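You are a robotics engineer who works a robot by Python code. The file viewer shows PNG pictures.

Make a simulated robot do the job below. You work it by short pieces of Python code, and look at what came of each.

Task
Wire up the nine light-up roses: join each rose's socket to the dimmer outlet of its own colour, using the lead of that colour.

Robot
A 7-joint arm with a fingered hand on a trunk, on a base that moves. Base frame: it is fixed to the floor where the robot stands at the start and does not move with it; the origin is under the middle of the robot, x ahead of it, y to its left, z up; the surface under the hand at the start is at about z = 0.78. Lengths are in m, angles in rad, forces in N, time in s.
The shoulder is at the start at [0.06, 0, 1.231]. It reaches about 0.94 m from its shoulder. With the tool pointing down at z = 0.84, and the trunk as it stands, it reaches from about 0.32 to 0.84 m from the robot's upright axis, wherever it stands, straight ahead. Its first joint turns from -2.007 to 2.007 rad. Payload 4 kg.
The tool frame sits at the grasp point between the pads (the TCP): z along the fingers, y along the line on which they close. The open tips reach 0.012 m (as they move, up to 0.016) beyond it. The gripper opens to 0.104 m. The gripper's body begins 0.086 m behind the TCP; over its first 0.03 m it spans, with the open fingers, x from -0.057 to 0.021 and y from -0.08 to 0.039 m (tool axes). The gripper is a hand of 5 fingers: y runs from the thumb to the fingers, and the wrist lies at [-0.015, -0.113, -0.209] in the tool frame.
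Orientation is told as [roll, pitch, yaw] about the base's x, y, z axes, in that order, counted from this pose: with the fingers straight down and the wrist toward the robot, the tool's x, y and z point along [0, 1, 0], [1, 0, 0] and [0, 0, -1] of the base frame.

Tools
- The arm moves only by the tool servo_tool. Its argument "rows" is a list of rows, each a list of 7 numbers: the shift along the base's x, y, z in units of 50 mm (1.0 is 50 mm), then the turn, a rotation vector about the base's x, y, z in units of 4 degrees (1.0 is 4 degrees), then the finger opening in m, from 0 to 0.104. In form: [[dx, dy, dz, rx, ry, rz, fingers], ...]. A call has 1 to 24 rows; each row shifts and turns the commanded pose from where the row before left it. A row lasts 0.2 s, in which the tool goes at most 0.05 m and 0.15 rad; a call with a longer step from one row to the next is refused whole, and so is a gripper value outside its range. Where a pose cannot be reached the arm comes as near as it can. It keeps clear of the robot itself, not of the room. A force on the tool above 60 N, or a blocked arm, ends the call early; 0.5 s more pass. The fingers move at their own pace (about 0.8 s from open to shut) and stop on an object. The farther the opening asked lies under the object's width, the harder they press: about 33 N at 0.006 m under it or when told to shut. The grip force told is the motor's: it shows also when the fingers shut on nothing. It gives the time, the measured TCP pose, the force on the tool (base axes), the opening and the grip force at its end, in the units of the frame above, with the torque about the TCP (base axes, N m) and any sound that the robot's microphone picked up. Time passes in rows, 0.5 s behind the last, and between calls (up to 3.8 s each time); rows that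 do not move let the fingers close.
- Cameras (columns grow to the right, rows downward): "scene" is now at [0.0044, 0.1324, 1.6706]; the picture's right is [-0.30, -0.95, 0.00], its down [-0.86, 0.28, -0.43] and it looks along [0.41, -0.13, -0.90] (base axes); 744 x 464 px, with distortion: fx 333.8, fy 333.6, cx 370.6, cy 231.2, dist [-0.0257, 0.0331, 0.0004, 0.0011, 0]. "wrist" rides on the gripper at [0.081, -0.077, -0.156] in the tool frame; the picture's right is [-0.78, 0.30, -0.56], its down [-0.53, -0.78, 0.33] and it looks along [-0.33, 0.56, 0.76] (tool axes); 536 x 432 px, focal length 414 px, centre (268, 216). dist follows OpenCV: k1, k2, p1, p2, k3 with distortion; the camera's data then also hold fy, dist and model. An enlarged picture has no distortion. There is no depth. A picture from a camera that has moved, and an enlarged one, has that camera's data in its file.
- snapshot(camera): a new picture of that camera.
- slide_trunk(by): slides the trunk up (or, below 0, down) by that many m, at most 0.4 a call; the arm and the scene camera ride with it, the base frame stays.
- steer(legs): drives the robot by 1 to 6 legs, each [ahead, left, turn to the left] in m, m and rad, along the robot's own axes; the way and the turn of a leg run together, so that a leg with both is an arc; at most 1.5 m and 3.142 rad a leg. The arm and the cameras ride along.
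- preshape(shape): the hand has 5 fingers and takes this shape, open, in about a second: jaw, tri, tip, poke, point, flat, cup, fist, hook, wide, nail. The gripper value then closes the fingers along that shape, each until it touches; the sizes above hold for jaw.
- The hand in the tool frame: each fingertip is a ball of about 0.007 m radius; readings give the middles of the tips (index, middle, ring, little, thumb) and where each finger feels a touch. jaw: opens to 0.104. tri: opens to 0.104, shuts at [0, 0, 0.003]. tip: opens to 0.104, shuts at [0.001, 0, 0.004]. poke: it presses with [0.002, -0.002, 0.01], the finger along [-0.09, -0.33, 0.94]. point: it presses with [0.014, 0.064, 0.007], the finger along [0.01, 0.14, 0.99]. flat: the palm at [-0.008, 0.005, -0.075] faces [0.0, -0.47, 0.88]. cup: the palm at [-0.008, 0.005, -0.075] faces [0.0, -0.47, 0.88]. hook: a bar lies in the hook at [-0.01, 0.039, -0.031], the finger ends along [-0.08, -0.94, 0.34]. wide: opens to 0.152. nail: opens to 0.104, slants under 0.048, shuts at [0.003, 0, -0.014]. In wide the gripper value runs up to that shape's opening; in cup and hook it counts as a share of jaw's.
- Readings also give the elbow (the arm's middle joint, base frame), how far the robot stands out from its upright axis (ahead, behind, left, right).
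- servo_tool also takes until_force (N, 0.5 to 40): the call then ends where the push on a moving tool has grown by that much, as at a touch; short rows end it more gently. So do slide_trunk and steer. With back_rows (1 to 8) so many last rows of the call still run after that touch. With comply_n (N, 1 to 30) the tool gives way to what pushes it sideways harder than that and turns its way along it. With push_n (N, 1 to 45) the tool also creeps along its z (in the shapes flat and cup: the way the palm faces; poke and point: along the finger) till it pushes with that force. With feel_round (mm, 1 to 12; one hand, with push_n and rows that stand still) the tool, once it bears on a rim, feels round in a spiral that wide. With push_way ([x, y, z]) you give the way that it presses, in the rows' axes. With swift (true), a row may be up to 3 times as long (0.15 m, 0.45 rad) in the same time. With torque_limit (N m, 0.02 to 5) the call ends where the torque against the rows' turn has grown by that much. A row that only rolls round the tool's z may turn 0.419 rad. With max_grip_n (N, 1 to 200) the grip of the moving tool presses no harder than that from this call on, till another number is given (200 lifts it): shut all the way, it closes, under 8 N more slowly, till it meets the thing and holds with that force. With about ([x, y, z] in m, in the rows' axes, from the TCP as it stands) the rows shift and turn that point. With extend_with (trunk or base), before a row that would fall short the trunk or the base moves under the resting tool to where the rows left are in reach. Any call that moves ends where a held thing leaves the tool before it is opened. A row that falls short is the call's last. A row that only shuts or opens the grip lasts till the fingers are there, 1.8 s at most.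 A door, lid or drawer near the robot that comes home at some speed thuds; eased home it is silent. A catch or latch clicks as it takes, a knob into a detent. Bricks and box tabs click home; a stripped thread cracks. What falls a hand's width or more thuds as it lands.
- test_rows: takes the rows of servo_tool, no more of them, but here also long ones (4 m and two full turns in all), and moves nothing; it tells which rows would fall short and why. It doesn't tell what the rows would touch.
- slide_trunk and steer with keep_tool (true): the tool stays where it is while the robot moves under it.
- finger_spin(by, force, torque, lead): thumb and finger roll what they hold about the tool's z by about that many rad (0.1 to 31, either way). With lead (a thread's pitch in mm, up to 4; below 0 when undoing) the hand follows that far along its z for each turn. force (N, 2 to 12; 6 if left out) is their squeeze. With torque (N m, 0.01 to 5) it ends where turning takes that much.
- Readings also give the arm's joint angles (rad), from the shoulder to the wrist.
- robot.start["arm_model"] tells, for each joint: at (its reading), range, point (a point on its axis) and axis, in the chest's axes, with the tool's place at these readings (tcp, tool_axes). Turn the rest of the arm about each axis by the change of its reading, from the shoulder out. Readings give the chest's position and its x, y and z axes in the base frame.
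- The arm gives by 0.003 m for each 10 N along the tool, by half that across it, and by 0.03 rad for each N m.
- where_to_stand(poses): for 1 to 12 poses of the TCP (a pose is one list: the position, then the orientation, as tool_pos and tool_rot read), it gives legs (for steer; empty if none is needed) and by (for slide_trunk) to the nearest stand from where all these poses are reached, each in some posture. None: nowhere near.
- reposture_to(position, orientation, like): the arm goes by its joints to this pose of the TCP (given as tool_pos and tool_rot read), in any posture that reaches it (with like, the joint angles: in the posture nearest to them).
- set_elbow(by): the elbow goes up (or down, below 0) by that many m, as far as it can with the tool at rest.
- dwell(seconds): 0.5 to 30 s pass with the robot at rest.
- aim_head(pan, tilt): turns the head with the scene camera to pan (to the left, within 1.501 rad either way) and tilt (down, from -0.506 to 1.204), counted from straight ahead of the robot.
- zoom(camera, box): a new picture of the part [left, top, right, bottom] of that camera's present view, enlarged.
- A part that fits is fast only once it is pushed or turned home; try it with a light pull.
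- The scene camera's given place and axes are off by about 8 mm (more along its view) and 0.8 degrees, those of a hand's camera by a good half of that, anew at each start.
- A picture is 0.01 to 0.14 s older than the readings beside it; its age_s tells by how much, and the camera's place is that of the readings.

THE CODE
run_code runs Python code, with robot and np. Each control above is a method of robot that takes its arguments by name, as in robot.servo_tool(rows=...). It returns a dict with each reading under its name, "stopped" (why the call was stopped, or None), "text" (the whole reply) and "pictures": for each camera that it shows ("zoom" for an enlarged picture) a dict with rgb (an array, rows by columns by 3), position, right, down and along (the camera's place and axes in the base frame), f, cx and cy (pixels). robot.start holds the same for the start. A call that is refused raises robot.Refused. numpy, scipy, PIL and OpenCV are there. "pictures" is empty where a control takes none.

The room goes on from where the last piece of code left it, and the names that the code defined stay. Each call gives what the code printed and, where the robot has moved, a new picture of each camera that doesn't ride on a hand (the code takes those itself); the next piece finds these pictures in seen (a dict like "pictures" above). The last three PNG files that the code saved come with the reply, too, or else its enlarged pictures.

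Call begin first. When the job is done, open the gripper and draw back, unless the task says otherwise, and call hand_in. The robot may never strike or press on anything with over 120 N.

Request:
begin()

```text
The code runs in /workdir/runs/start0.
time: 0.0
tool_pos: [0.3997, -0.2394, 1.0277]
tool_rot: [0.0, -0.001, 0.0]
wrist_force: [-0.2, 0.2, -0.9]
torque: [-0.04, -0.02, 0.0]
opening: 0.1034
finger_force: 0.1
shape: jaw
fingertips: [[0.0058, 0.0581, 0.0025], [-0.011, 0.0594, 0.0031], [-0.0274, 0.0586, -0.0005], [-0.0435, 0.0564, -0.0186], [0.0006, -0.0585, 0.0024]]
joint angles: [0.555, 0.511, -0.335, 2.128, -1.6, -0.613, 0.956]
elbow: [0.203, -0.0904, 1.5378]
trunk travel left (down, up): [-0.811, 0.179]
robot x, y, heading: [-0.0008, -0.002, -0.001]
stands out: [0.476, 0.276, 0.276, 0.314]
chest position: [0.0011, 0.0008, 1.2309]
chest axes: [[1.0, 0.0, -0.001], [0.0, 1.0, 0.0002], [0.001, -0.0002, 1.0]]
head pan, tilt: [-0.311, 1.124]
at 0 s; pictures: scene
```

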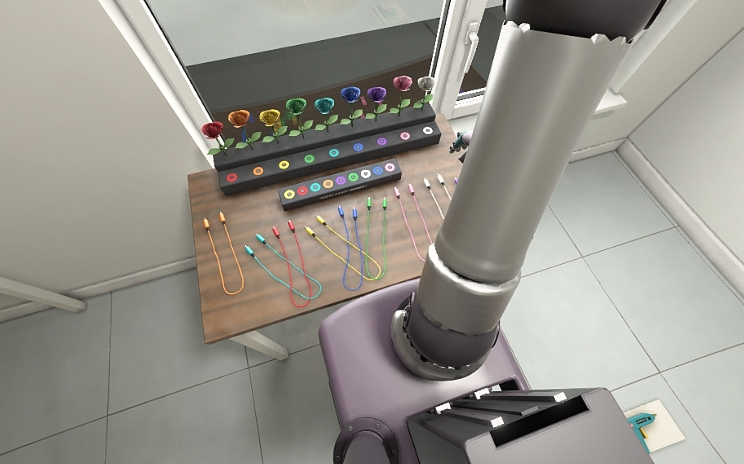

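```python
from PIL import Image
import cv2
print(robot.start.keys())
print(robot.start['arm_model'])
for k,v in robot.start['pictures'].items():
    print(k,{a:b for a,b in v.items() if a!='rgb'})
z=robot.zoom(camera='scene',box=[180,60,480,247])
print(z['text'])
Image.fromarray(z['pictures']['zoom']['rgb']).save('a.png')
z=robot.zoom(camera='scene',box=[180,160,480,347])
Image.fromarray(z['pictures']['zoom']['rgb']).save('b.png')
s=robot.snapshot(camera='wrist')
Image.fromarray(s['pictures']['wrist']['rgb']).save('c.png')
print({a:b for a,b in s['pictures']['wrist'].items() if a!='rgb'})
```

```text
dict_keys(['stopped', 'text', 'time', 'tool_pos', 'tool_rot', 'wrist_force', 'torque', 'opening', 'finger_force', 'shape', 'fingertips', 'joint angles', 'elbow', 'trunk travel left (down, up)', 'robot x, y, heading', 'stands out', 'chest position', 'chest axes', 'head pan, tilt', 'pictures', 'arm_model'])
{'at': [0.55484, 0.51068, -0.3351, 2.12721, -1.60047, -0.61261, 0.95696], 'range': [[-1.95477, 1.95477], [-0.31416, 2.70526], [-2.56563, 2.56563], [0.03491, 2.6529], [-2.86234, 2.86234], [-2.00713, 2.00713], [-3.00197, 3.00197]], 'point': [[0.0589, 0.0002, -0.0998], [0.0588, 0.0002, 0.0002], [0.1023, -0.0268, 0.0918], [0.2039, -0.0898, 0.3057], [0.2295, -0.1425, 0.2102], [0.284, -0.2544, 0.0073], [0.3262, -0.2544, -0.0485]], 'axis': [[0.001, -0.0002, -1.0], [0.5269, 0.85, 0.0004], [0.4145, -0.2573, 0.8729], [0.7416, 0.6514, -0.1601], [0.2289, -0.4701, -0.8524], [-0.6523, 0.5759, -0.4928], [0.6027, -0.0001, -0.7979]], 'slides': [False, False, False, False, False, False, False], 'tcp': [0.3977, -0.2394, -0.2018], 'tool_axes': [[0.0, 1.0, -0.0001], [1.0, 0.0, 0.0012], [0.0012, -0.0001, -1.0]]}
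scene {'position': array([0.0044, 0.1324, 1.6706]), 'right': array([-3.050e-01, -9.524e-01,  1.000e-04]), 'down': array([-0.8594,  0.2752, -0.431 ]), 'along': array([ 0.4104, -0.1315, -0.9024]), 'f': 333.8, 'cx': 370.6, 'cy': 231.2, 'fy': 333.6, 'dist': array([-0.0257,  0.0331,  0.0004,  0.0011,  0.    ]), 'model': 'radial', 'age_s': 0.03}
wrist {'position': array([ 0.3222, -0.1573,  1.1846]), 'right': array([ 0.2962, -0.7763,  0.5565]), 'down': array([-0.7778, -0.5342, -0.3311]), 'along': array([ 0.5544, -0.3348, -0.762 ]), 'f': 414.5, 'cx': 268.0, 'cy': 216.0, 'age_s': 0.021}
2.45 times; it has an f, cx and cy of its own
{'position': array([ 0.3222, -0.1573,  1.1846]), 'right': array([ 0.2962, -0.7763,  0.5565]), 'down': array([-0.7778, -0.5342, -0.3311]), 'along': array([ 0.5544, -0.3348, -0.762 ]), 'f': 414.5, 'cx': 268.0, 'cy': 216.0, 'age_s': 0.021}
at 0 s; pictures: a.png, b.png, c.png
```

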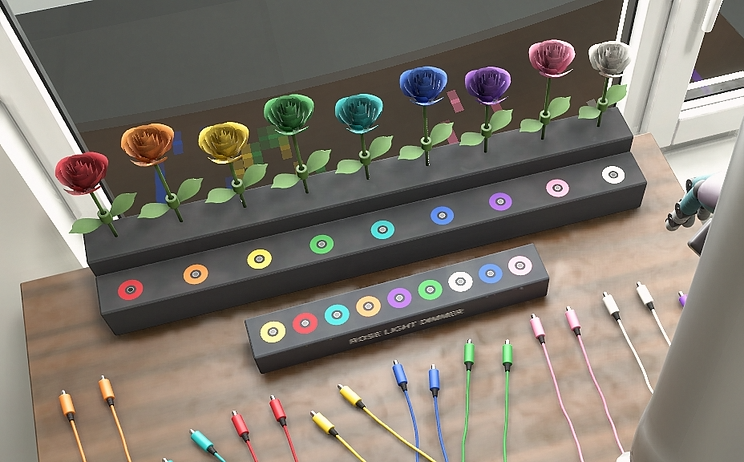

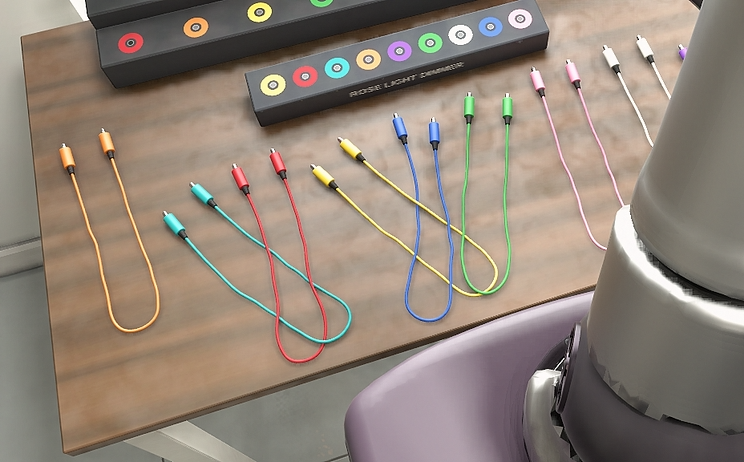

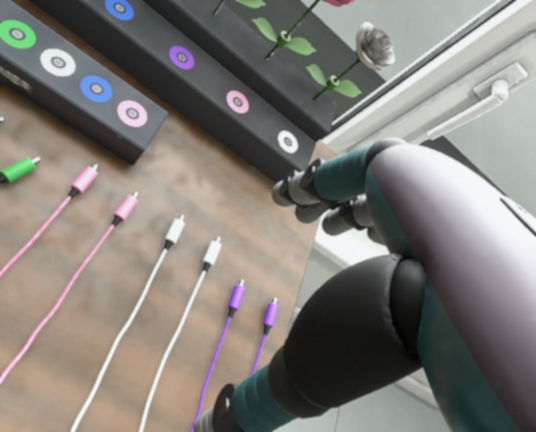

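```python
import time
def sv(p,name,k=None):
    im=p['rgb']
    if k: im=cv2.resize(im,None,fx=k,fy=k,interpolation=cv2.INTER_CUBIC)
    Image.fromarray(im).save(name)
z1=robot.zoom(camera='scene',box=[270,150,410,237])['pictures']['zoom'];sv(z1,'a.png')
z2=robot.zoom(camera='wrist',box=[40,70,220,260])['pictures']['zoom'];sv(z2,'b.png')
z3=robot.zoom(camera='wrist',box=[150,200,300,350])['pictures']['zoom'];sv(z3,'c.png')
for z in (z1,z2,z3):print(z['rgb'].shape,{a:b for a,b in z.items() if a!='rgb'})
```

```text
(462, 744, 3) {'position': array([0.0044, 0.1324, 1.6706]), 'right': array([-3.050e-01, -9.524e-01,  1.000e-04]), 'down': array([-0.8594,  0.2752, -0.431 ]), 'along': array([ 0.4104, -0.1315, -0.9024]), 'f': 1763.7, 'cx': 534.8, 'cy': 431.0, 'age_s': 0.03}
(432, 536, 3) {'position': array([ 0.3222, -0.1573,  1.1846]), 'right': array([ 0.2962, -0.7763,  0.5565]), 'down': array([-0.7778, -0.5342, -0.3311]), 'along': array([ 0.5544, -0.3348, -0.762 ]), 'f': 942.6, 'cx': 581.8, 'cy': 332.0, 'age_s': 0.021}
(432, 536, 3) {'position': array([ 0.3222, -0.1573,  1.1846]), 'right': array([ 0.2962, -0.7763,  0.5565]), 'down': array([-0.7778, -0.5342, -0.3311]), 'along': array([ 0.5544, -0.3348, -0.762 ]), 'f': 1193.9, 'cx': 391.8, 'cy': 46.1, 'age_s': 0.021}
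at 0 s; pictures: a.png, b.png, c.png
```

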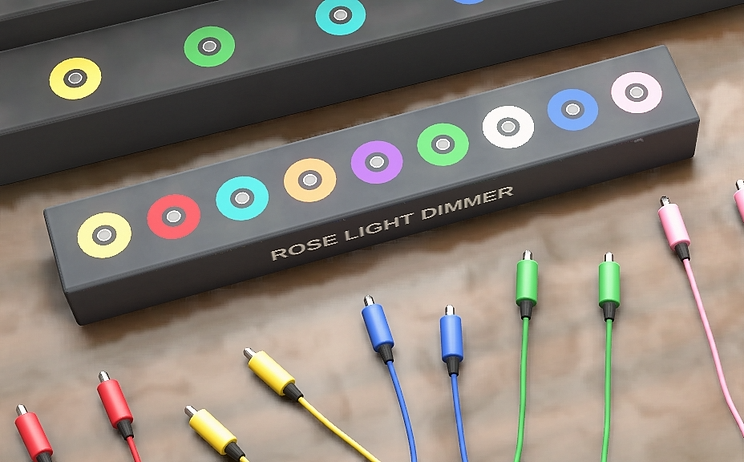

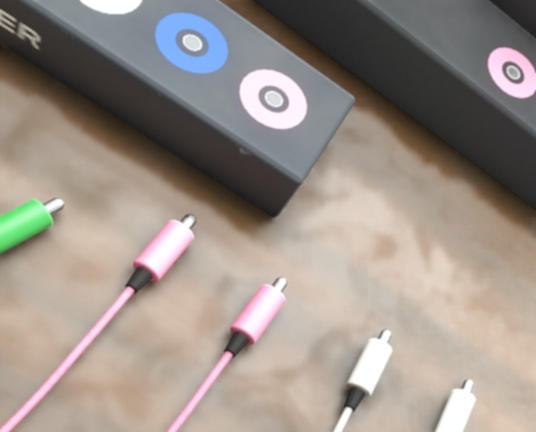

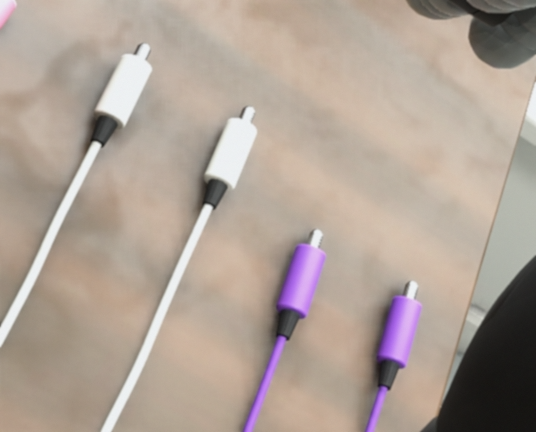

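```python
from scipy.spatial.transform import Rotation as Rot
np.set_printoptions(precision=4,suppress=True,linewidth=160)
def ray(p,u,v):
    fy=p.get('fy',p['f'])
    if 'dist' in p:
        K=np.array([[p['f'],0,p['cx']],[0,fy,p['cy']],[0,0,1]])
        x,y=cv2.undistortPoints(np.array([[[u,v]]],float),K,np.array(p['dist']))[0,0]
    else:
        x,y=(u-p['cx'])/p['f'],(v-p['cy'])/fy
    d=p['along']+x*p['right']+y*p['down']
    return np.array(p['position']),d/np.linalg.norm(d)
def onz(p,u,v,z):
    o,d=ray(p,u,v); return o+d*(z-o[2])/d[2]
def proj(p,X):
    X=np.asarray(X,float); d=X-p['position']
    x=d@p['right']/(d@p['along']); y=d@p['down']/(d@p['along'])
    if 'dist' in p:
        k1,k2,p1,p2,k3=p['dist']; r2=x*x+y*y; g=1+k1*r2+k2*r2*r2+k3*r2**3
        x,y=x*g+2*p1*x*y+p2*(r2+2*x*x), y*g+p1*(r2+2*y*y)+2*p2*x*y
    return np.stack([p['cx']+p['f']*x,p['cy']+p.get('fy',p['f'])*y],-1)
def tri(obs):
    A=np.zeros((3,3));b=np.zeros(3);R=[]
    for p,u,v in obs:
        o,d=ray(p,u,v);M=np.eye(3)-np.outer(d,d);A+=M;b+=M@o;R.append((o,M))
    X=np.linalg.solve(A,b)
    return X,[round(float(np.linalg.norm(M@(X-o))),4) for o,M in R]
W0=s['pictures']['wrist'];S0=robot.start['pictures']['scene']
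print('pink outlet',tri([(z1,636,92),(z2,273,99)]))
print('blue outlet',tri([(z1,572,109),(z2,191,42)]))
print('pink tip',tri([(z1,663,197),(z2,192,216)]))
print('white rose socket',tri([(S0,428,130.5),(W0,287.5,141.5)]))
print('pink rose socket',tri([(S0,405,136),(W0,238,101.5)]))
print('white rose',tri([(S0,426,83),(W0,376,45)]))
for uv in [(316,230),(313,248),(293,313),(283,338)]: print(onz(z3,*uv,0.787))
for uv in [(276,279),(322,289)]: print(onz(z3,*uv,0.787))
for uv in [(188,175),(205,343),(445,116)]: print(onz(S0,*uv,0.78))
for n,uv in dict(red=(232,177),white=(428,130.5),dy=(290,194),dp=(390,167)).items(): print(n,onz(S0,*uv,0.82))
```

```text
pink outlet (array([ 0.624 , -0.1318,  0.7727]), [0.0068, 0.0068])
blue outlet (array([ 0.6197, -0.088 ,  0.7786]), [0.0066, 0.0066])
pink tip (array([ 0.5711, -0.1329,  0.7261]), [0.0047, 0.0047])
white rose socket (array([ 0.6864, -0.292 ,  0.8282]), [0.0104, 0.0104])
pink rose socket (array([ 0.7104, -0.2199,  0.8037]), [0.0108, 0.0108])
white rose (array([ 0.744 , -0.2881,  0.9677]), [0.0103, 0.0103])
[ 0.5171 -0.3297  0.787 ]
[ 0.5098 -0.3312  0.787 ]
[ 0.4827 -0.3331  0.787 ]
[ 0.4722 -0.3329  0.787 ]
[ 0.491  -0.3215  0.787 ]
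[ 0.497  -0.3409  0.787 ]
[0.7821 0.5044 0.78  ]
[0.2366 0.5038 0.78  ]
[ 0.7614 -0.3876  0.78  ]
red [0.6976 0.3585 0.82  ]
white [ 0.6853 -0.2851  0.82  ]
dy [0.5822 0.2004 0.82  ]
dp [ 0.5839 -0.1166  0.82  ]
at 0 s; pictures: none, as the robot has not moved
```

```python
def still(g,n=1): return [[0,0,0,0,0,0,g]]*n
ims=[]
for sh in ['tri','tip','nail']:
    r=robot.preshape(shape=sh)
    print(sh,'open',r['fingertips'],r['opening'])
    row=[]
    for g in (0.04,0.014):
        r=robot.servo_tool(rows=still(g,2))
        print(sh,g,r['fingertips'],r['opening'])
        row.append(robot.snapshot(camera='wrist')['pictures']['wrist']['rgb'])
    ims.append(np.vstack(row))
Image.fromarray(np.hstack(ims)).save('a.png')
print(r['text']); print(r['pictures'].keys())
```

```text
tri open [[0.008, 0.0581, 0.0031], [-0.0091, 0.0596, 0.0031], [-0.0246, -0.0078, -0.0513], [-0.0362, -0.0095, -0.0543], [0.0006, -0.0585, 0.0024]] 0.1019
tri 0.04 [[0.0092, 0.027, 0.004], [-0.0097, 0.0273, 0.0035], [-0.0246, -0.0073, -0.0553], [-0.0368, -0.0078, -0.0623], [-0.0003, -0.0289, 0.0032]] 0.0387
tri 0.014 [[0.0093, 0.0134, 0.0038], [-0.0074, 0.0143, 0.0043], [-0.0246, -0.0073, -0.0553], [-0.0368, -0.0078, -0.0623], [0.0, -0.0151, 0.0031]] 0.0127
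tip open [[0.0008, 0.0543, 0.0043], [-0.0092, -0.0046, -0.0445], [-0.0246, -0.0073, -0.0553], [-0.0368, -0.0078, -0.0623], [-0.0002, -0.0595, 0.0018]] 0.0956
tip 0.04 [[0.0001, 0.027, 0.0038], [-0.0085, -0.004, -0.047], [-0.0246, -0.0073, -0.0553], [-0.0362, -0.0074, -0.0624], [-0.0002, -0.0282, 0.0028]] 0.0395
tip 0.014 [[0.0012, 0.0135, 0.0035], [-0.0092, -0.0028, -0.0469], [-0.025, -0.0069, -0.0566], [-0.0362, -0.0074, -0.0624], [0.0002, -0.0154, 0.0029]] 0.0123
nail open [[0.0016, 0.0556, 0.0027], [-0.0092, -0.0028, -0.0469], [-0.025, -0.0069, -0.0566], [-0.0362, -0.0074, -0.0624], [-0.0004, -0.0574, 0.0023]] 0.0958
nail 0.04 [[0.0008, 0.027, -0.0138], [-0.0087, -0.0042, -0.0466], [-0.025, -0.0072, -0.0547], [-0.0362, -0.0074, -0.0624], [0.0009, -0.028, -0.0144]] 0.0412
nail 0.014 [[0.0032, 0.0138, -0.0138], [-0.0094, -0.0039, -0.0475], [-0.025, -0.0072, -0.0547], [-0.0362, -0.0074, -0.0624], [0.0021, -0.0151, -0.0147]] 0.0156
time: 13.5
tool_pos: [0.3987, -0.2393, 1.0282]
tool_rot: [0.0, 0.001, 0.0]
wrist_force: [-0.5, -0.6, 0.6]
mean force: [0.09, -0.05, -0.07]
torque: [-0.03, 0.02, 0.01]
opening: 0.0156
finger_force: 0.0
shape: nail
fingertips: [[0.0032, 0.0138, -0.0138], [-0.0094, -0.0039, -0.0475], [-0.025, -0.0072, -0.0547], [-0.0362, -0.0074, -0.0624], [0.0021, -0.0151, -0.0147]]
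joint angles: [0.553, 0.508, -0.337, 2.129, -1.602, -0.613, 0.958]
elbow: [0.203, -0.0904, 1.5378]
joints allow a turn about the tool's z of: [4.363, -5.236]
trunk travel left (down, up): [-0.811, 0.179]
robot x, y, heading: [-0.0008, -0.002, -0.001]
stands out: [0.457, 0.276, 0.276, 0.314]
chest position: [0.0011, 0.0008, 1.2309]
chest axes: [[1.0, 0.0, -0.001], [0.0, 1.0, 0.0002], [0.001, -0.0002, 1.0]]
head pan, tilt: [-0.311, 1.124]
dict_keys([])
at 14 s; pictures: scene, a.png
```

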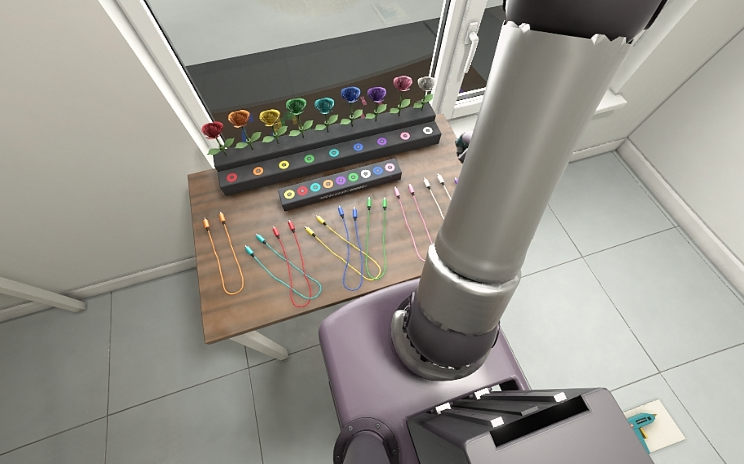

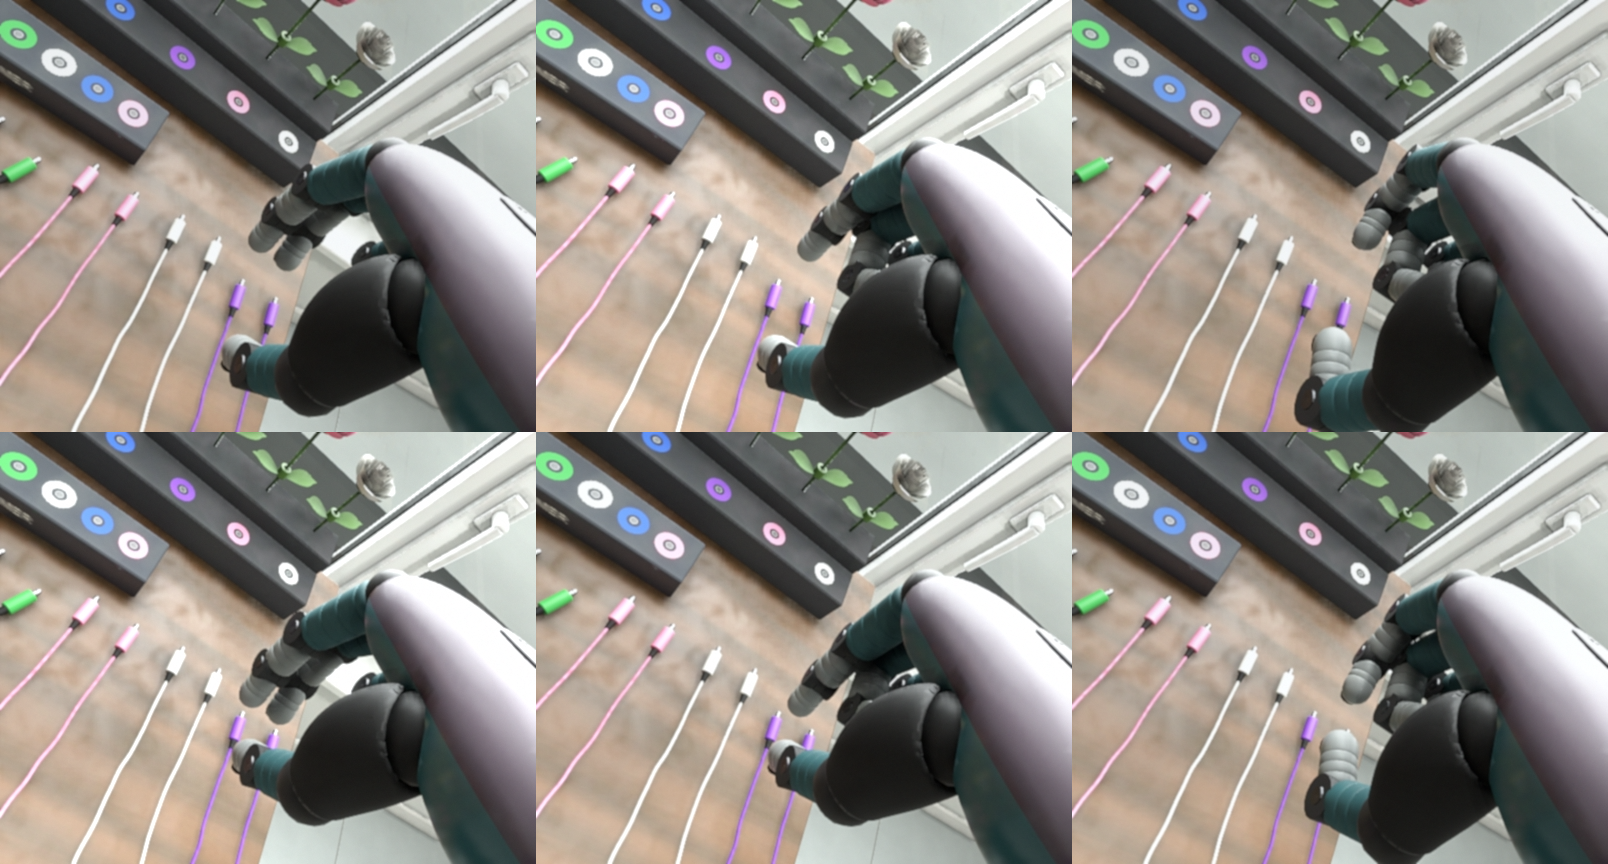

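```python
R0=np.array([[0,1,0],[1,0,0],[0,0,-1.]]).T
def Rof(rpy): return Rot.from_euler('xyz',rpy).as_matrix()@R0
def rpyof(R): return Rot.from_matrix(R@R0.T).as_euler('xyz')
def Rx(d): return Rot.from_euler('x',d,degrees=True).as_matrix()
def Ry(d): return Rot.from_euler('y',d,degrees=True).as_matrix()
def Rz(d): return Rot.from_euler('z',d,degrees=True).as_matrix()
class St: pass
st=St(); st.r=r; st.g=0.04
def pose(r=None):
    r=r or st.r
    return np.array(r['tool_pos']),Rof(r['tool_rot'])
def brief(r=None,tag=''):
    r=r or st.r
    print(tag,'t',r['time'],'p',r['tool_pos'],'rot',r['tool_rot'],'F',r.get('mean force',r['wrist_force']),'op',r['opening'],'gf',r['finger_force'],'q',r['joint angles'],'STOP '+str(r['stopped']) if r['stopped'] else '')
    for k in r:
        if 'sound' in k or 'hear' in k: print('   ',k,r[k])
def mkrows(p0,Ra,p1,Rb,g,step=0.03,rstep=0.12):
    dp=np.asarray(p1)-p0; rv=Rot.from_matrix(Rb@Ra.T).as_rotvec()
    n=max(1,int(np.ceil(max(np.linalg.norm(dp)/step,np.linalg.norm(rv)/rstep))))
    return [list(map(float,list(dp/n/0.05)+list(np.degrees(rv)/n/4)+[g]))]*n
def servo(rows,**kw):
    st.r=robot.servo_tool(rows=rows,**kw); st.g=rows[-1][6]; return st.r
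def goto(p,R=None,g=None,step=0.03,rstep=0.12,**kw):
    p0,Ra=pose()
    if R is None:R=Ra
    if g is None:g=st.g
    rows=mkrows(p0,Ra,p,R,g,step,rstep)
    for i in range(0,len(rows),24):
        r=servo(rows[i:i+24],**kw)
        if r['stopped']: print('STOPPED',r['stopped']);break
    return r
def wsnap():
    r=robot.snapshot(camera='wrist'); p=r['pictures']['wrist']; return p,r
st.r=robot.preshape(shape='tip'); servo(still(0.05))
print(robot.snapshot(camera='wrist').keys())
views=[]
p,_=wsnap(); views.append((p,st.r))
for P,R in [([0.42,-0.10,1.0],R0),([0.42,0.05,1.0],R0),([0.45,0.2,1.0],Rz(20)@R0)]:
    goto(P,R); brief(); 
    p,_=wsnap(); views.append((p,st.r))
Image.fromarray(np.vstack([np.hstack([v[0]['rgb'] for v in views[:2]]),np.hstack([v[0]['rgb'] for v in views[2:]])])).save('a.png')
for p,r in views:
    t,R=pose(r); print(R.T@(p['position']-t),R.T@p['right'],R.T@p['down'],R.T@p['along'])
```

```text
dict_keys(['stopped', 'text', 'taken', 'pictures'])
 t 17.6 p [0.4195, -0.1007, 1.0011] rot [-0.001, 0.001, 0.0] F [-0.8, 0.3, 0.2] op 0.0494 gf 0.1 q [0.223, 0.485, -0.234, 2.344, -0.885, -0.447, 0.546] 
 t 19.9 p [0.4219, 0.0505, 0.9997] rot [0.0, 0.001, 0.0] F [0.3, 0.3, -0.1] op 0.0494 gf 0.1 q [-0.461, 0.476, -0.339, 2.41, -0.086, -0.358, 0.295] 
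 t 21.5 p [0.4462, 0.2009, 0.9994] rot [-0.003, 0.001, 0.346] F [0.3, 0.6, 0.2] op 0.0494 gf 0.1 q [-0.677, 0.559, -0.227, 2.189, -0.045, -0.232, 0.225] 
[ 0.0825 -0.0766 -0.1559] [-0.7753  0.2972 -0.5572] [-0.5354 -0.7773  0.3303] [-0.335   0.5545  0.7618]
[ 0.0824 -0.0755 -0.1565] [-0.7769  0.2966 -0.5554] [-0.5339 -0.7779  0.3315] [-0.3335  0.5542  0.7627]
[ 0.0837 -0.0774 -0.1565] [-0.7748  0.2971 -0.558 ] [-0.536  -0.7769  0.3304] [-0.3353  0.5552  0.7611]
[ 0.0811 -0.0755 -0.155 ] [-0.7765  0.2946 -0.557 ] [-0.5338 -0.7772  0.3333] [-0.3347  0.556   0.7608]
at 21 s; pictures: scene, a.png
```

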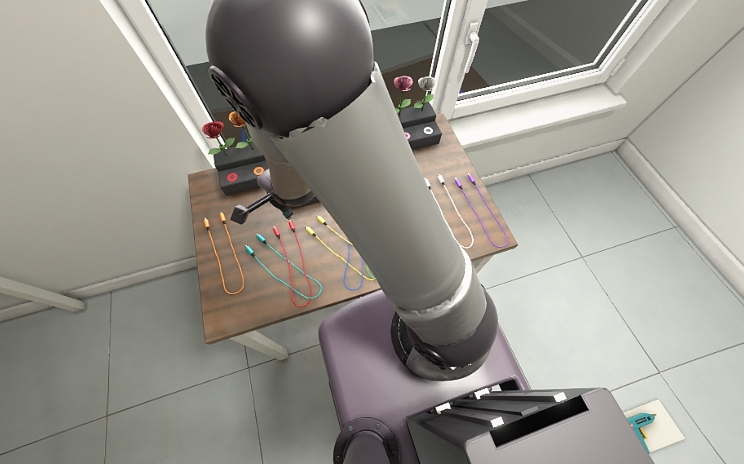

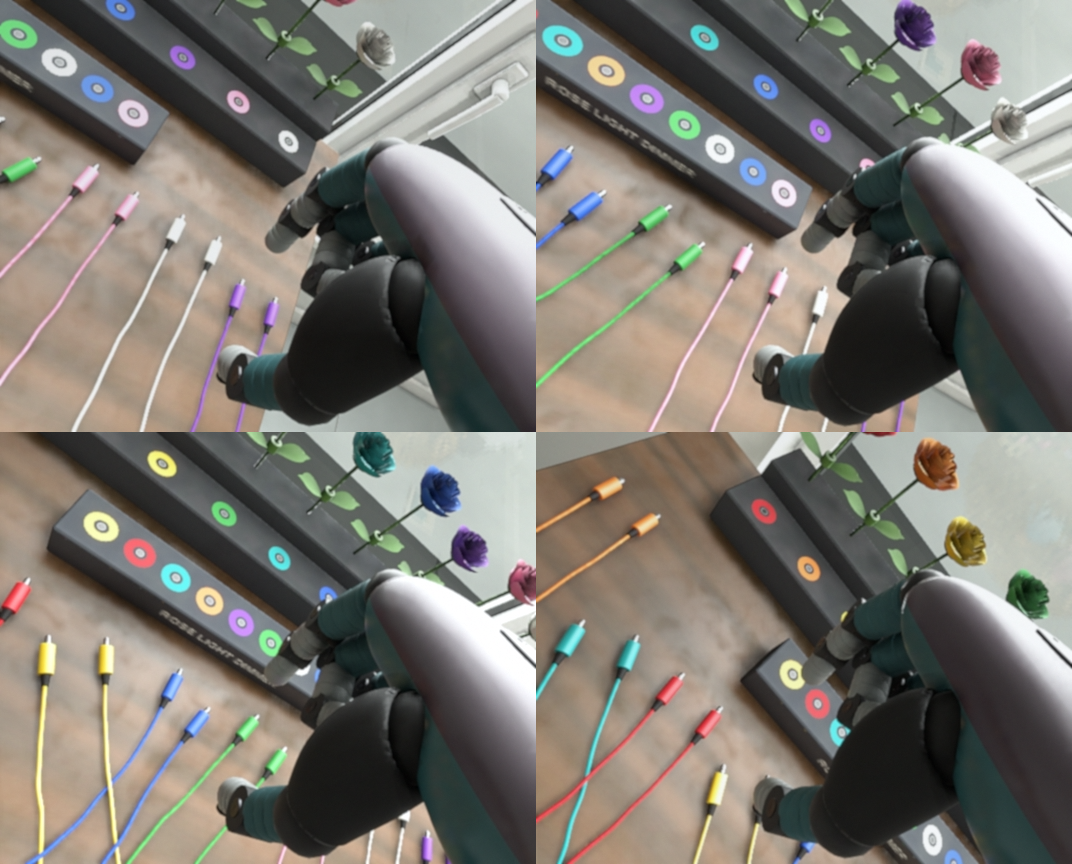

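```python
for i in range(6):
    r=servo(still(0.05 if i<3 else 0.05+0.004*(i%2))); p,rr=wsnap(); print(r['time'],r['tool_pos'],r['tool_rot'],p['position'],p['along'],r['joint angles'],r['chest position'])
print(rr['text'],rr['taken'])
views[-1]=(p,r)
for P,R in [([0.47,0.30,1.0],Rz(0)@R0),([0.47,0.15,0.98],Rz(-40)@R0),([0.50,0.10,0.95],Rz(-10)@Rx(-35)@R0),([0.50,-0.05,0.95],Rz(0)@Rx(-35)@R0),([0.47,-0.15,0.97],Rz(40)@R0),([0.50,-0.05,0.97],Rz(20)@Rx(35)@R0),([0.50,0.12,0.97],Rz(0)@Rx(35)@R0)]:
    goto(P,R); servo(still(0.05,2)); brief(); 
    p,_=wsnap(); views.append((p,st.r))
def mosaic(ims,nc,name='a.png'):
    ims=list(ims)
    while len(ims)%nc: ims.append(np.zeros_like(ims[0]))
    Image.fromarray(np.vstack([np.hstack(ims[i:i+nc]) for i in range(0,len(ims),nc)])).save(name)
mosaic([v[0]['rgb'] for v in views[4:]],3)
```

```text
21.7 [0.4463, 0.2005, 0.9997] [-0.001, -0.001, 0.346] [0.3476 0.2506 1.1548] [ 0.6365 -0.1298 -0.7603] [-0.675, 0.559, -0.225, 2.189, -0.047, -0.234, 0.227] [0.0008, 0.0007, 1.2308]
22.0 [0.4464, 0.2006, 0.9997] [-0.001, -0.001, 0.346] [0.3476 0.2506 1.1548] [ 0.6367 -0.1296 -0.7602] [-0.674, 0.559, -0.225, 2.189, -0.047, -0.234, 0.227] [0.0008, 0.0008, 1.2308]
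22.3 [0.4464, 0.2005, 0.9997] [-0.002, 0.0, 0.344] [0.3476 0.2505 1.1548] [ 0.6367 -0.1296 -0.7602] [-0.674, 0.559, -0.225, 2.189, -0.047, -0.234, 0.227] [0.0008, 0.0008, 1.2308]
22.9 [0.4464, 0.2005, 0.9997] [-0.002, 0.0, 0.344] [0.3477 0.2505 1.1548] [ 0.6368 -0.1297 -0.7601] [-0.674, 0.559, -0.225, 2.189, -0.047, -0.234, 0.227] [0.0008, 0.0008, 1.2308]
23.7 [0.4464, 0.2005, 0.9997] [-0.002, 0.0, 0.344] [0.3477 0.2505 1.1548] [ 0.6367 -0.1297 -0.7601] [-0.674, 0.559, -0.225, 2.189, -0.047, -0.234, 0.227] [0.0008, 0.0008, 1.2308]
24.3 [0.4464, 0.2005, 0.9997] [-0.002, 0.0, 0.344] [0.3477 0.2505 1.1548] [ 0.6368 -0.1297 -0.7601] [-0.674, 0.559, -0.225, 2.189, -0.047, -0.234, 0.227] [0.0008, 0.0008, 1.2308]
taken 
 t 26.4 p [0.472, 0.2986, 1.0006] rot [-0.002, 0.0, 0.003] F [0.05, 0.09, 0.09] op 0.0448 gf 0.2 q [-1.365, 0.853, -0.782, 1.892, 0.476, 0.138, 0.454] 
 t 28.6 p [0.4705, 0.1501, 0.9811] rot [0.005, -0.002, -0.695] F [0.02, -0.08, 0.5] op 0.0492 gf 0.1 q [-1.41, 1.063, -1.038, 2.004, 0.63, 0.361, 0.874] 
 t 31.0 p [0.5007, 0.0996, 0.9506] rot [-0.612, -0.003, -0.171] F [-0.13, -0.05, -0.14] op 0.0492 gf 0.1 q [-1.349, 1.297, -1.018, 1.84, 0.293, 0.377, 0.548] 
 t 33.0 p [0.4995, -0.0496, 0.9498] rot [-0.609, 0.002, -0.002] F [0.22, 0.15, -0.25] op 0.0492 gf 0.1 q [-0.956, 1.14, -0.887, 2.112, 0.103, -0.237, 0.307] 
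 t 36.3 p [0.4714, -0.1496, 0.9688] rot [-0.001, -0.001, 0.694] F [-0.13, 0.36, 0.15] op 0.0492 gf 0.1 q [0.227, 0.822, -0.483, 1.895, -1.688, -0.96, 0.712] 
 t 38.5 p [0.5001, -0.05, 0.9692] rot [0.613, 0.0, 0.349] F [0.02, -0.35, 0.38] op 0.0492 gf 0.1 q [0.223, 0.956, -0.372, 1.766, -1.669, -1.159, 1.396] 
 t 41.1 p [0.5001, 0.1226, 0.9716] rot [0.608, 0.003, 0.004] F [-0.17, -0.21, 0.36] op 0.0492 gf 0.0 q [-0.113, 0.799, -0.162, 2.129, -0.86, -0.775, 1.178]
at 41 s; pictures: scene, a.png
```

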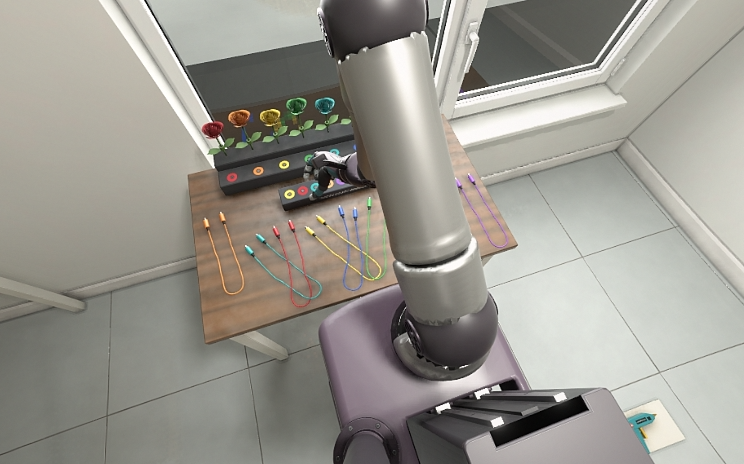

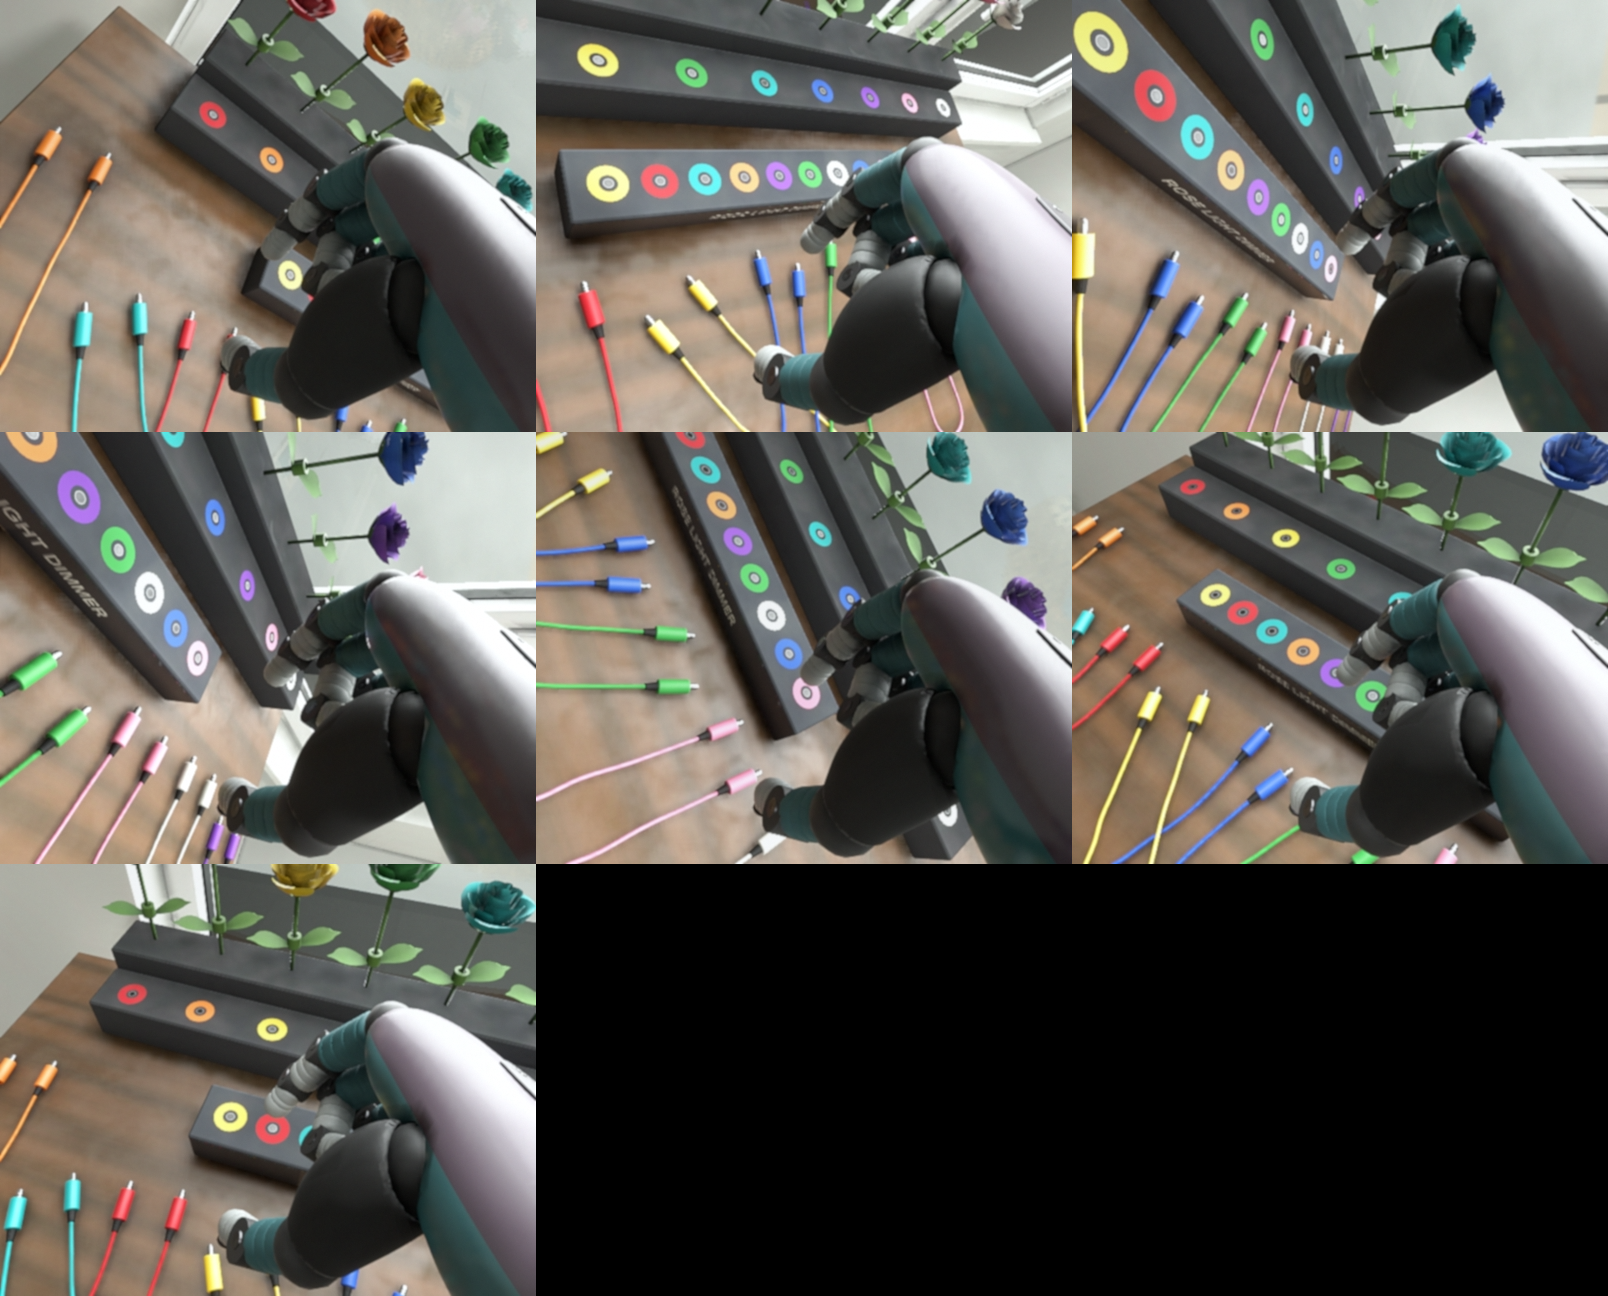

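```python
from scipy import ndimage as ndi
from scipy.optimize import least_squares
RC=['red','orange','yellow','green','teal','blue','purple','pink','white']
DC=['yellow','red','teal','orange','purple','green','white','blue','pink']
def findrings(p,minr=5,up=3):
    im=cv2.resize(p['rgb'],None,fx=up,fy=up,interpolation=cv2.INTER_CUBIC)
    V=im.max(2)
    out=[]
    for th in (135,):
        m=(V>th).astype(np.uint8)
        cs,h=cv2.findContours(m,cv2.RETR_CCOMP,cv2.CHAIN_APPROX_NONE)
        for c,hh in zip(cs,h[0]):
            if hh[3]>=0 or len(c)<minr*up*4: continue
            c=c[:,0,:].astype(np.float32)
            if c.min()<1 or c[:,0].max()>im.shape[1]-2 or c[:,1].max()>im.shape[0]-2: continue
            (cx,cy),(a,b),ang=cv2.fitEllipse(c)
            if min(a,b)/max(a,b)<0.3 or max(a,b)>200*up: continue
            t=np.radians(ang);Q=np.array([[np.cos(t),np.sin(t)],[-np.sin(t),np.cos(t)]])
            q=(c-[cx,cy])@Q.T; e=np.hypot(q[:,0]/(a/2),q[:,1]/(b/2))-1
            if np.abs(e).max()>0.09 or e.std()>0.03: continue
            out.append((c+0.5)/up-0.5)
    return out
def raysN(p,uv):
    uv=np.asarray(uv,float)
    if 'dist' in p:
        K=np.array([[p['f'],0,p['cx']],[0,p['fy'],p['cy']],[0,0,1]]); xy=cv2.undistortPoints(uv[:,None,:],K,np.array(p['dist']))[:,0]
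    else: xy=(uv-[p['cx'],p['cy']])/p['f']
    return p['along']+xy[:,:1]*p['right']+xy[:,1:]*p['down']
def onzN(p,uv,z):
    d=raysN(p,uv); return p['position']+d*((z-p['position'][2])/d[:,2:3])
def circ(P):
    A=np.c_[2*P[:,:2],np.ones(len(P))]; s=np.linalg.lstsq(A,(P[:,:2]**2).sum(1),rcond=None)[0]
    return s[:2],np.sqrt(s[2]+s[0]**2+s[1]**2)
for i,(p,r) in enumerate(views):
    o=[]
    for c in findrings(p):
        cc,rad=circ(onzN(p,c,0.82)); o.append((round(cc[0],4),round(cc[1],4),round(rad,4)))
    print(i,np.array(sorted(o,key=lambda a:(round(a[0],1),a[1]))).tolist())
```

```text
0 [[0.5972, -0.1355, 0.0164], [0.5966, -0.0959, 0.0171], [0.5964, -0.0561, 0.0163], [0.7042, -0.3056, 0.0166], [0.7048, -0.2238, 0.0163], [0.7054, -0.1421, 0.0161]]
1 [[0.5977, 0.0646, 0.0164], [0.7082, -0.1455, 0.0169], [0.709, -0.0634, 0.0168], [0.71, 0.0188, 0.0162]]
2 [[0.5956, 0.1849, 0.0164], [0.7089, 0.0149, 0.0165], [0.7095, 0.0972, 0.0163], [0.7105, 0.1794, 0.0165]]
3 [[0.5943, 0.1433, 0.0169], [0.7096, 0.256, 0.0165], [0.7104, 0.3381, 0.0162]]
4 [[0.5951, 0.1864, 0.0166], [0.7088, 0.2547, 0.0165], [0.7097, 0.3365, 0.0163]]
5 [[0.5968, 0.1838, 0.0161], [0.7045, -0.3218, 0.0185], [0.7053, -0.2392, 0.0177], [0.7057, -0.1564, 0.0176], [0.7066, -0.0736, 0.0172], [0.7072, 0.0089, 0.0164], [0.7079, 0.0916, 0.0161], [0.709, 0.1741, 0.0046], [0.7088, 0.1741, 0.0162]]
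6 [[0.5955, 0.1439, 0.0157], [0.5955, 0.144, 0.0046], [0.595, 0.1837, 0.0043], [0.5949, 0.1838, 0.0153], [0.7084, -0.0774, 0.0178], [0.7092, 0.0058, 0.0166], [0.71, 0.089, 0.0162]]
7 [[0.5957, -0.0165, 0.0158], [0.5953, 0.0232, 0.0158], [0.7067, -0.2376, 0.0179], [0.7075, -0.1545, 0.0176], [0.7085, -0.0714, 0.0171]]
8 [[0.5966, -0.0955, 0.0172], [0.5954, -0.0163, 0.016], [0.5953, 0.0234, 0.0164], [0.5948, 0.0631, 0.016], [0.5946, 0.1029, 0.0158], [0.7071, 0.0215, 0.0162], [0.7081, 0.1037, 0.0161]]
9 [[0.5978, -0.0138, 0.0048], [0.5972, 0.0662, 0.0162], [0.5969, 0.1062, 0.016], [0.5966, 0.1463, 0.0164], [0.5964, 0.1865, 0.0164], [0.7082, 0.1054, 0.0161], [0.7094, 0.1882, 0.0166], [0.7101, 0.271, 0.0168], [0.711, 0.3538, 0.0167]]
10 [[0.5951, 0.1865, 0.016], [0.7081, 0.1817, 0.0165], [0.7089, 0.2641, 0.0165], [0.7097, 0.3466, 0.0164]]
at 41 s; pictures: none, as the robot has not moved
```

```python
SOCK={}
for i,c in enumerate(DC): SOCK['d'+c]=np.array([0.596,0.185-0.04*i,0.82])
for i,c in enumerate(RC): SOCK['r'+c]=np.array([0.706-0.0007*i,0.338-0.08*i,0.826])
def samp(im,uv):
    uv=np.asarray(uv,np.float32)
    sh=uv.shape[:-1]; u=uv.reshape(1,-1,2) if uv.ndim!=3 else uv
    o=cv2.remap(im.astype(np.float32),u[...,0].copy(),u[...,1].copy(),cv2.INTER_CUBIC,borderMode=cv2.BORDER_CONSTANT,borderValue=0)
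    return o.reshape(sh+o.shape[2:])
def ringfit(p,X,search=0.012,Rr=0.016,mingood=0.8):
    V=p['rgb'].max(2).astype(np.float32)
    if (X-p['position'])@p['along']<0.03: return None
    uv=proj(p,X)
    if not(0<uv[0]<V.shape[1] and 0<uv[1]<V.shape[0]): return None
    res=0.0005;n=int((search+0.021)/res);g=np.arange(-n,n+1)*res
    G=np.stack(np.meshgrid(g,g,indexing='ij'),-1)
    I=samp(V,proj(p,X+np.concatenate([G,np.zeros_like(G[...,:1])],-1)))
    m=int(0.02/res);gg=np.arange(-m,m+1)*res;rr=np.hypot(*np.meshgrid(gg,gg))
    T=((rr<Rr)&(rr>0.0075)).astype(np.float32)
    sc=cv2.matchTemplate(I,T,cv2.TM_CCOEFF_NORMED);ij=np.unravel_index(sc.argmax(),sc.shape)
    if sc.max()<0.5:return None
    c=X[:2]+(np.array(ij)-(n-m))*res;R_=Rr
    for it in range(2):
        th=np.linspace(0,2*np.pi,72,endpoint=False);rs=R_+np.linspace(-0.0035,0.0035,57)
        P=np.stack([c[0]+np.outer(np.cos(th),rs),c[1]+np.outer(np.sin(th),rs),np.full((72,57),X[2])],-1)
        uvs=proj(p,P);pr=samp(V,uvs);pts=[]
        for k in range(72):
            if uvs[k].min()<1 or uvs[k][:,0].max()>V.shape[1]-2 or uvs[k][:,1].max()>V.shape[0]-2: continue
            hi=pr[k,:8].mean();lo=pr[k,-8:].mean()
            if hi-lo<50 or lo>125:continue
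            f=np.clip((pr[k]-lo)/(hi-lo),0,1).sum()-0.5
            r_=rs[0]+f*(rs[1]-rs[0]);pts.append(c+r_*np.array([np.cos(th[k]),np.sin(th[k])]))
        if len(pts)<72*mingood:return None
        pts=np.array(pts);c,R_=circ(pts);e=np.linalg.norm(pts-c,axis=1)-R_
        pts=pts[np.abs(e)<max(2.5*e.std(),1e-4)];c,R_=circ(pts);e=np.linalg.norm(pts-c,axis=1)-R_
    if e.std()>0.0005 or abs(R_-Rr)>0.0035:return None
    return np.array([c[0],c[1],X[2]]),R_,e.std()
def collect(views,corr=lambda p:p,search=0.016):
    obs=[]
    for i,(p,r) in enumerate(views):
        pc=corr(p)
        for k,X in SOCK.items():
            f=ringfit(pc,X,search)
            if f: obs.append((i,k,proj(pc,f[0]),f[1]))
    return obs
obs=collect(views);print(len(obs),[sum(o[0]==i for o in obs) for i in range(len(views))])
def camR(p):
    M=np.c_[p['right'],p['down'],p['along']];U,_,Vt=np.linalg.svd(M);return U@Vt
def corrcam(p,e):
    Rc=camR(p);R2=Rc@Rot.from_rotvec(e[3:6]).as_matrix();q=dict(p)
    q['position']=p['position']+Rc@e[:3];q['right'],q['down'],q['along']=R2.T
    return q
def BA(views,obs,e0=np.zeros(6)):
    keys=list(SOCK);nv=len(views)
    def unpack(x): return x[:6],x[6:6+54].reshape(18,3),x[60:].reshape(nv,6)
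    def f(x):
        e,P,d=unpack(x);cams=[corrcam(corrcam(v[0],d[i]),e) for i,v in enumerate(views)]
        r=[(proj(cams[i],P[keys.index(k)])-uv)/0.25 for i,k,uv,_ in obs]
        return np.concatenate([np.concatenate(r),(d/[.0006,.0006,.0006,.002,.002,.002]).ravel(),e/[.005,.005,.005,.01,.01,.01],((P-np.array([SOCK[k] for k in keys]))/0.05).ravel()])
    x0=np.r_[e0,np.array([SOCK[k] for k in keys]).ravel(),np.zeros(nv*6)]
    s=least_squares(f,x0,loss='soft_l1',f_scale=2,x_scale=0.001)
    e,P,d=unpack(s.x);print('rms px',np.sqrt((s.fun[:2*len(obs)]**2).mean())*.25,'e',e,'sd',np.sqrt(np.diag(np.linalg.inv(s.jac.T@s.jac)))[:9]);print(d*1000)
    return e,dict(zip(keys,P)),d
EW,P,d=BA(views,obs)
for k in P:print(k,P[k])
```

```text
44 [3, 3, 3, 2, 2, 6, 2, 4, 6, 8, 5]
rms px 0.02944573843517849 e [ 0.0031 -0.0004 -0.0011 -0.0009 -0.0003 -0.0016] sd [0.0018 0.0017 0.0012 0.0032 0.0037 0.0024 0.0013 0.0012 0.0015]
[[ 0.0738 -0.2374 -0.0826  1.4623  0.2796  0.4671]
 [-0.1239  0.231  -0.0209 -1.166  -0.5335 -0.4992]
 [ 0.0713  0.1588  0.0375 -0.9473  0.246   0.4047]
 [-0.1988 -0.2603 -0.0308  1.4326 -1.0594 -0.1487]
 [ 0.1347  0.1008 -0.0047 -0.4885  0.7401 -0.0306]
 [-0.2275  0.0534 -0.0026 -0.643  -1.25    0.1104]
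 [-0.0044  0.2015  0.0457 -0.8728  0.1349 -0.1877]
 [ 0.1189 -0.273   0.0504  1.1422  0.2996  0.2044]
 [ 0.0598 -0.0543 -0.1007  0.5718  0.4024 -0.0601]
 [-0.1044  0.3558 -0.0859 -1.2543 -0.5055 -0.0851]
 [ 0.2424 -0.2841  0.1763  0.8046  1.1993 -0.2398]]
dyellow [0.5962 0.183  0.8209]
dred [0.5966 0.143  0.8209]
dteal [0.5968 0.1027 0.8215]
dorange [0.5972 0.0629 0.8214]
dpurple [0.5974 0.0229 0.8215]
dgreen [ 0.5982 -0.0168  0.821 ]
dwhite [ 0.596 -0.055  0.82 ]
dblue [ 0.596 -0.095  0.82 ]
dpink [ 0.596 -0.135  0.82 ]
rred [0.7017 0.3353 0.8313]
rorange [0.701  0.2556 0.8314]
ryellow [0.7005 0.1758 0.8312]
rgreen [0.6997 0.0958 0.8315]
rteal [0.6989 0.0159 0.8315]
rblue [ 0.6981 -0.0639  0.8317]
rpurple [ 0.6972 -0.1437  0.8317]
rpink [ 0.6966 -0.2235  0.8318]
rwhite [ 0.7006 -0.3051  0.8275]
at 41 s; pictures: none, as the robot has not moved
```

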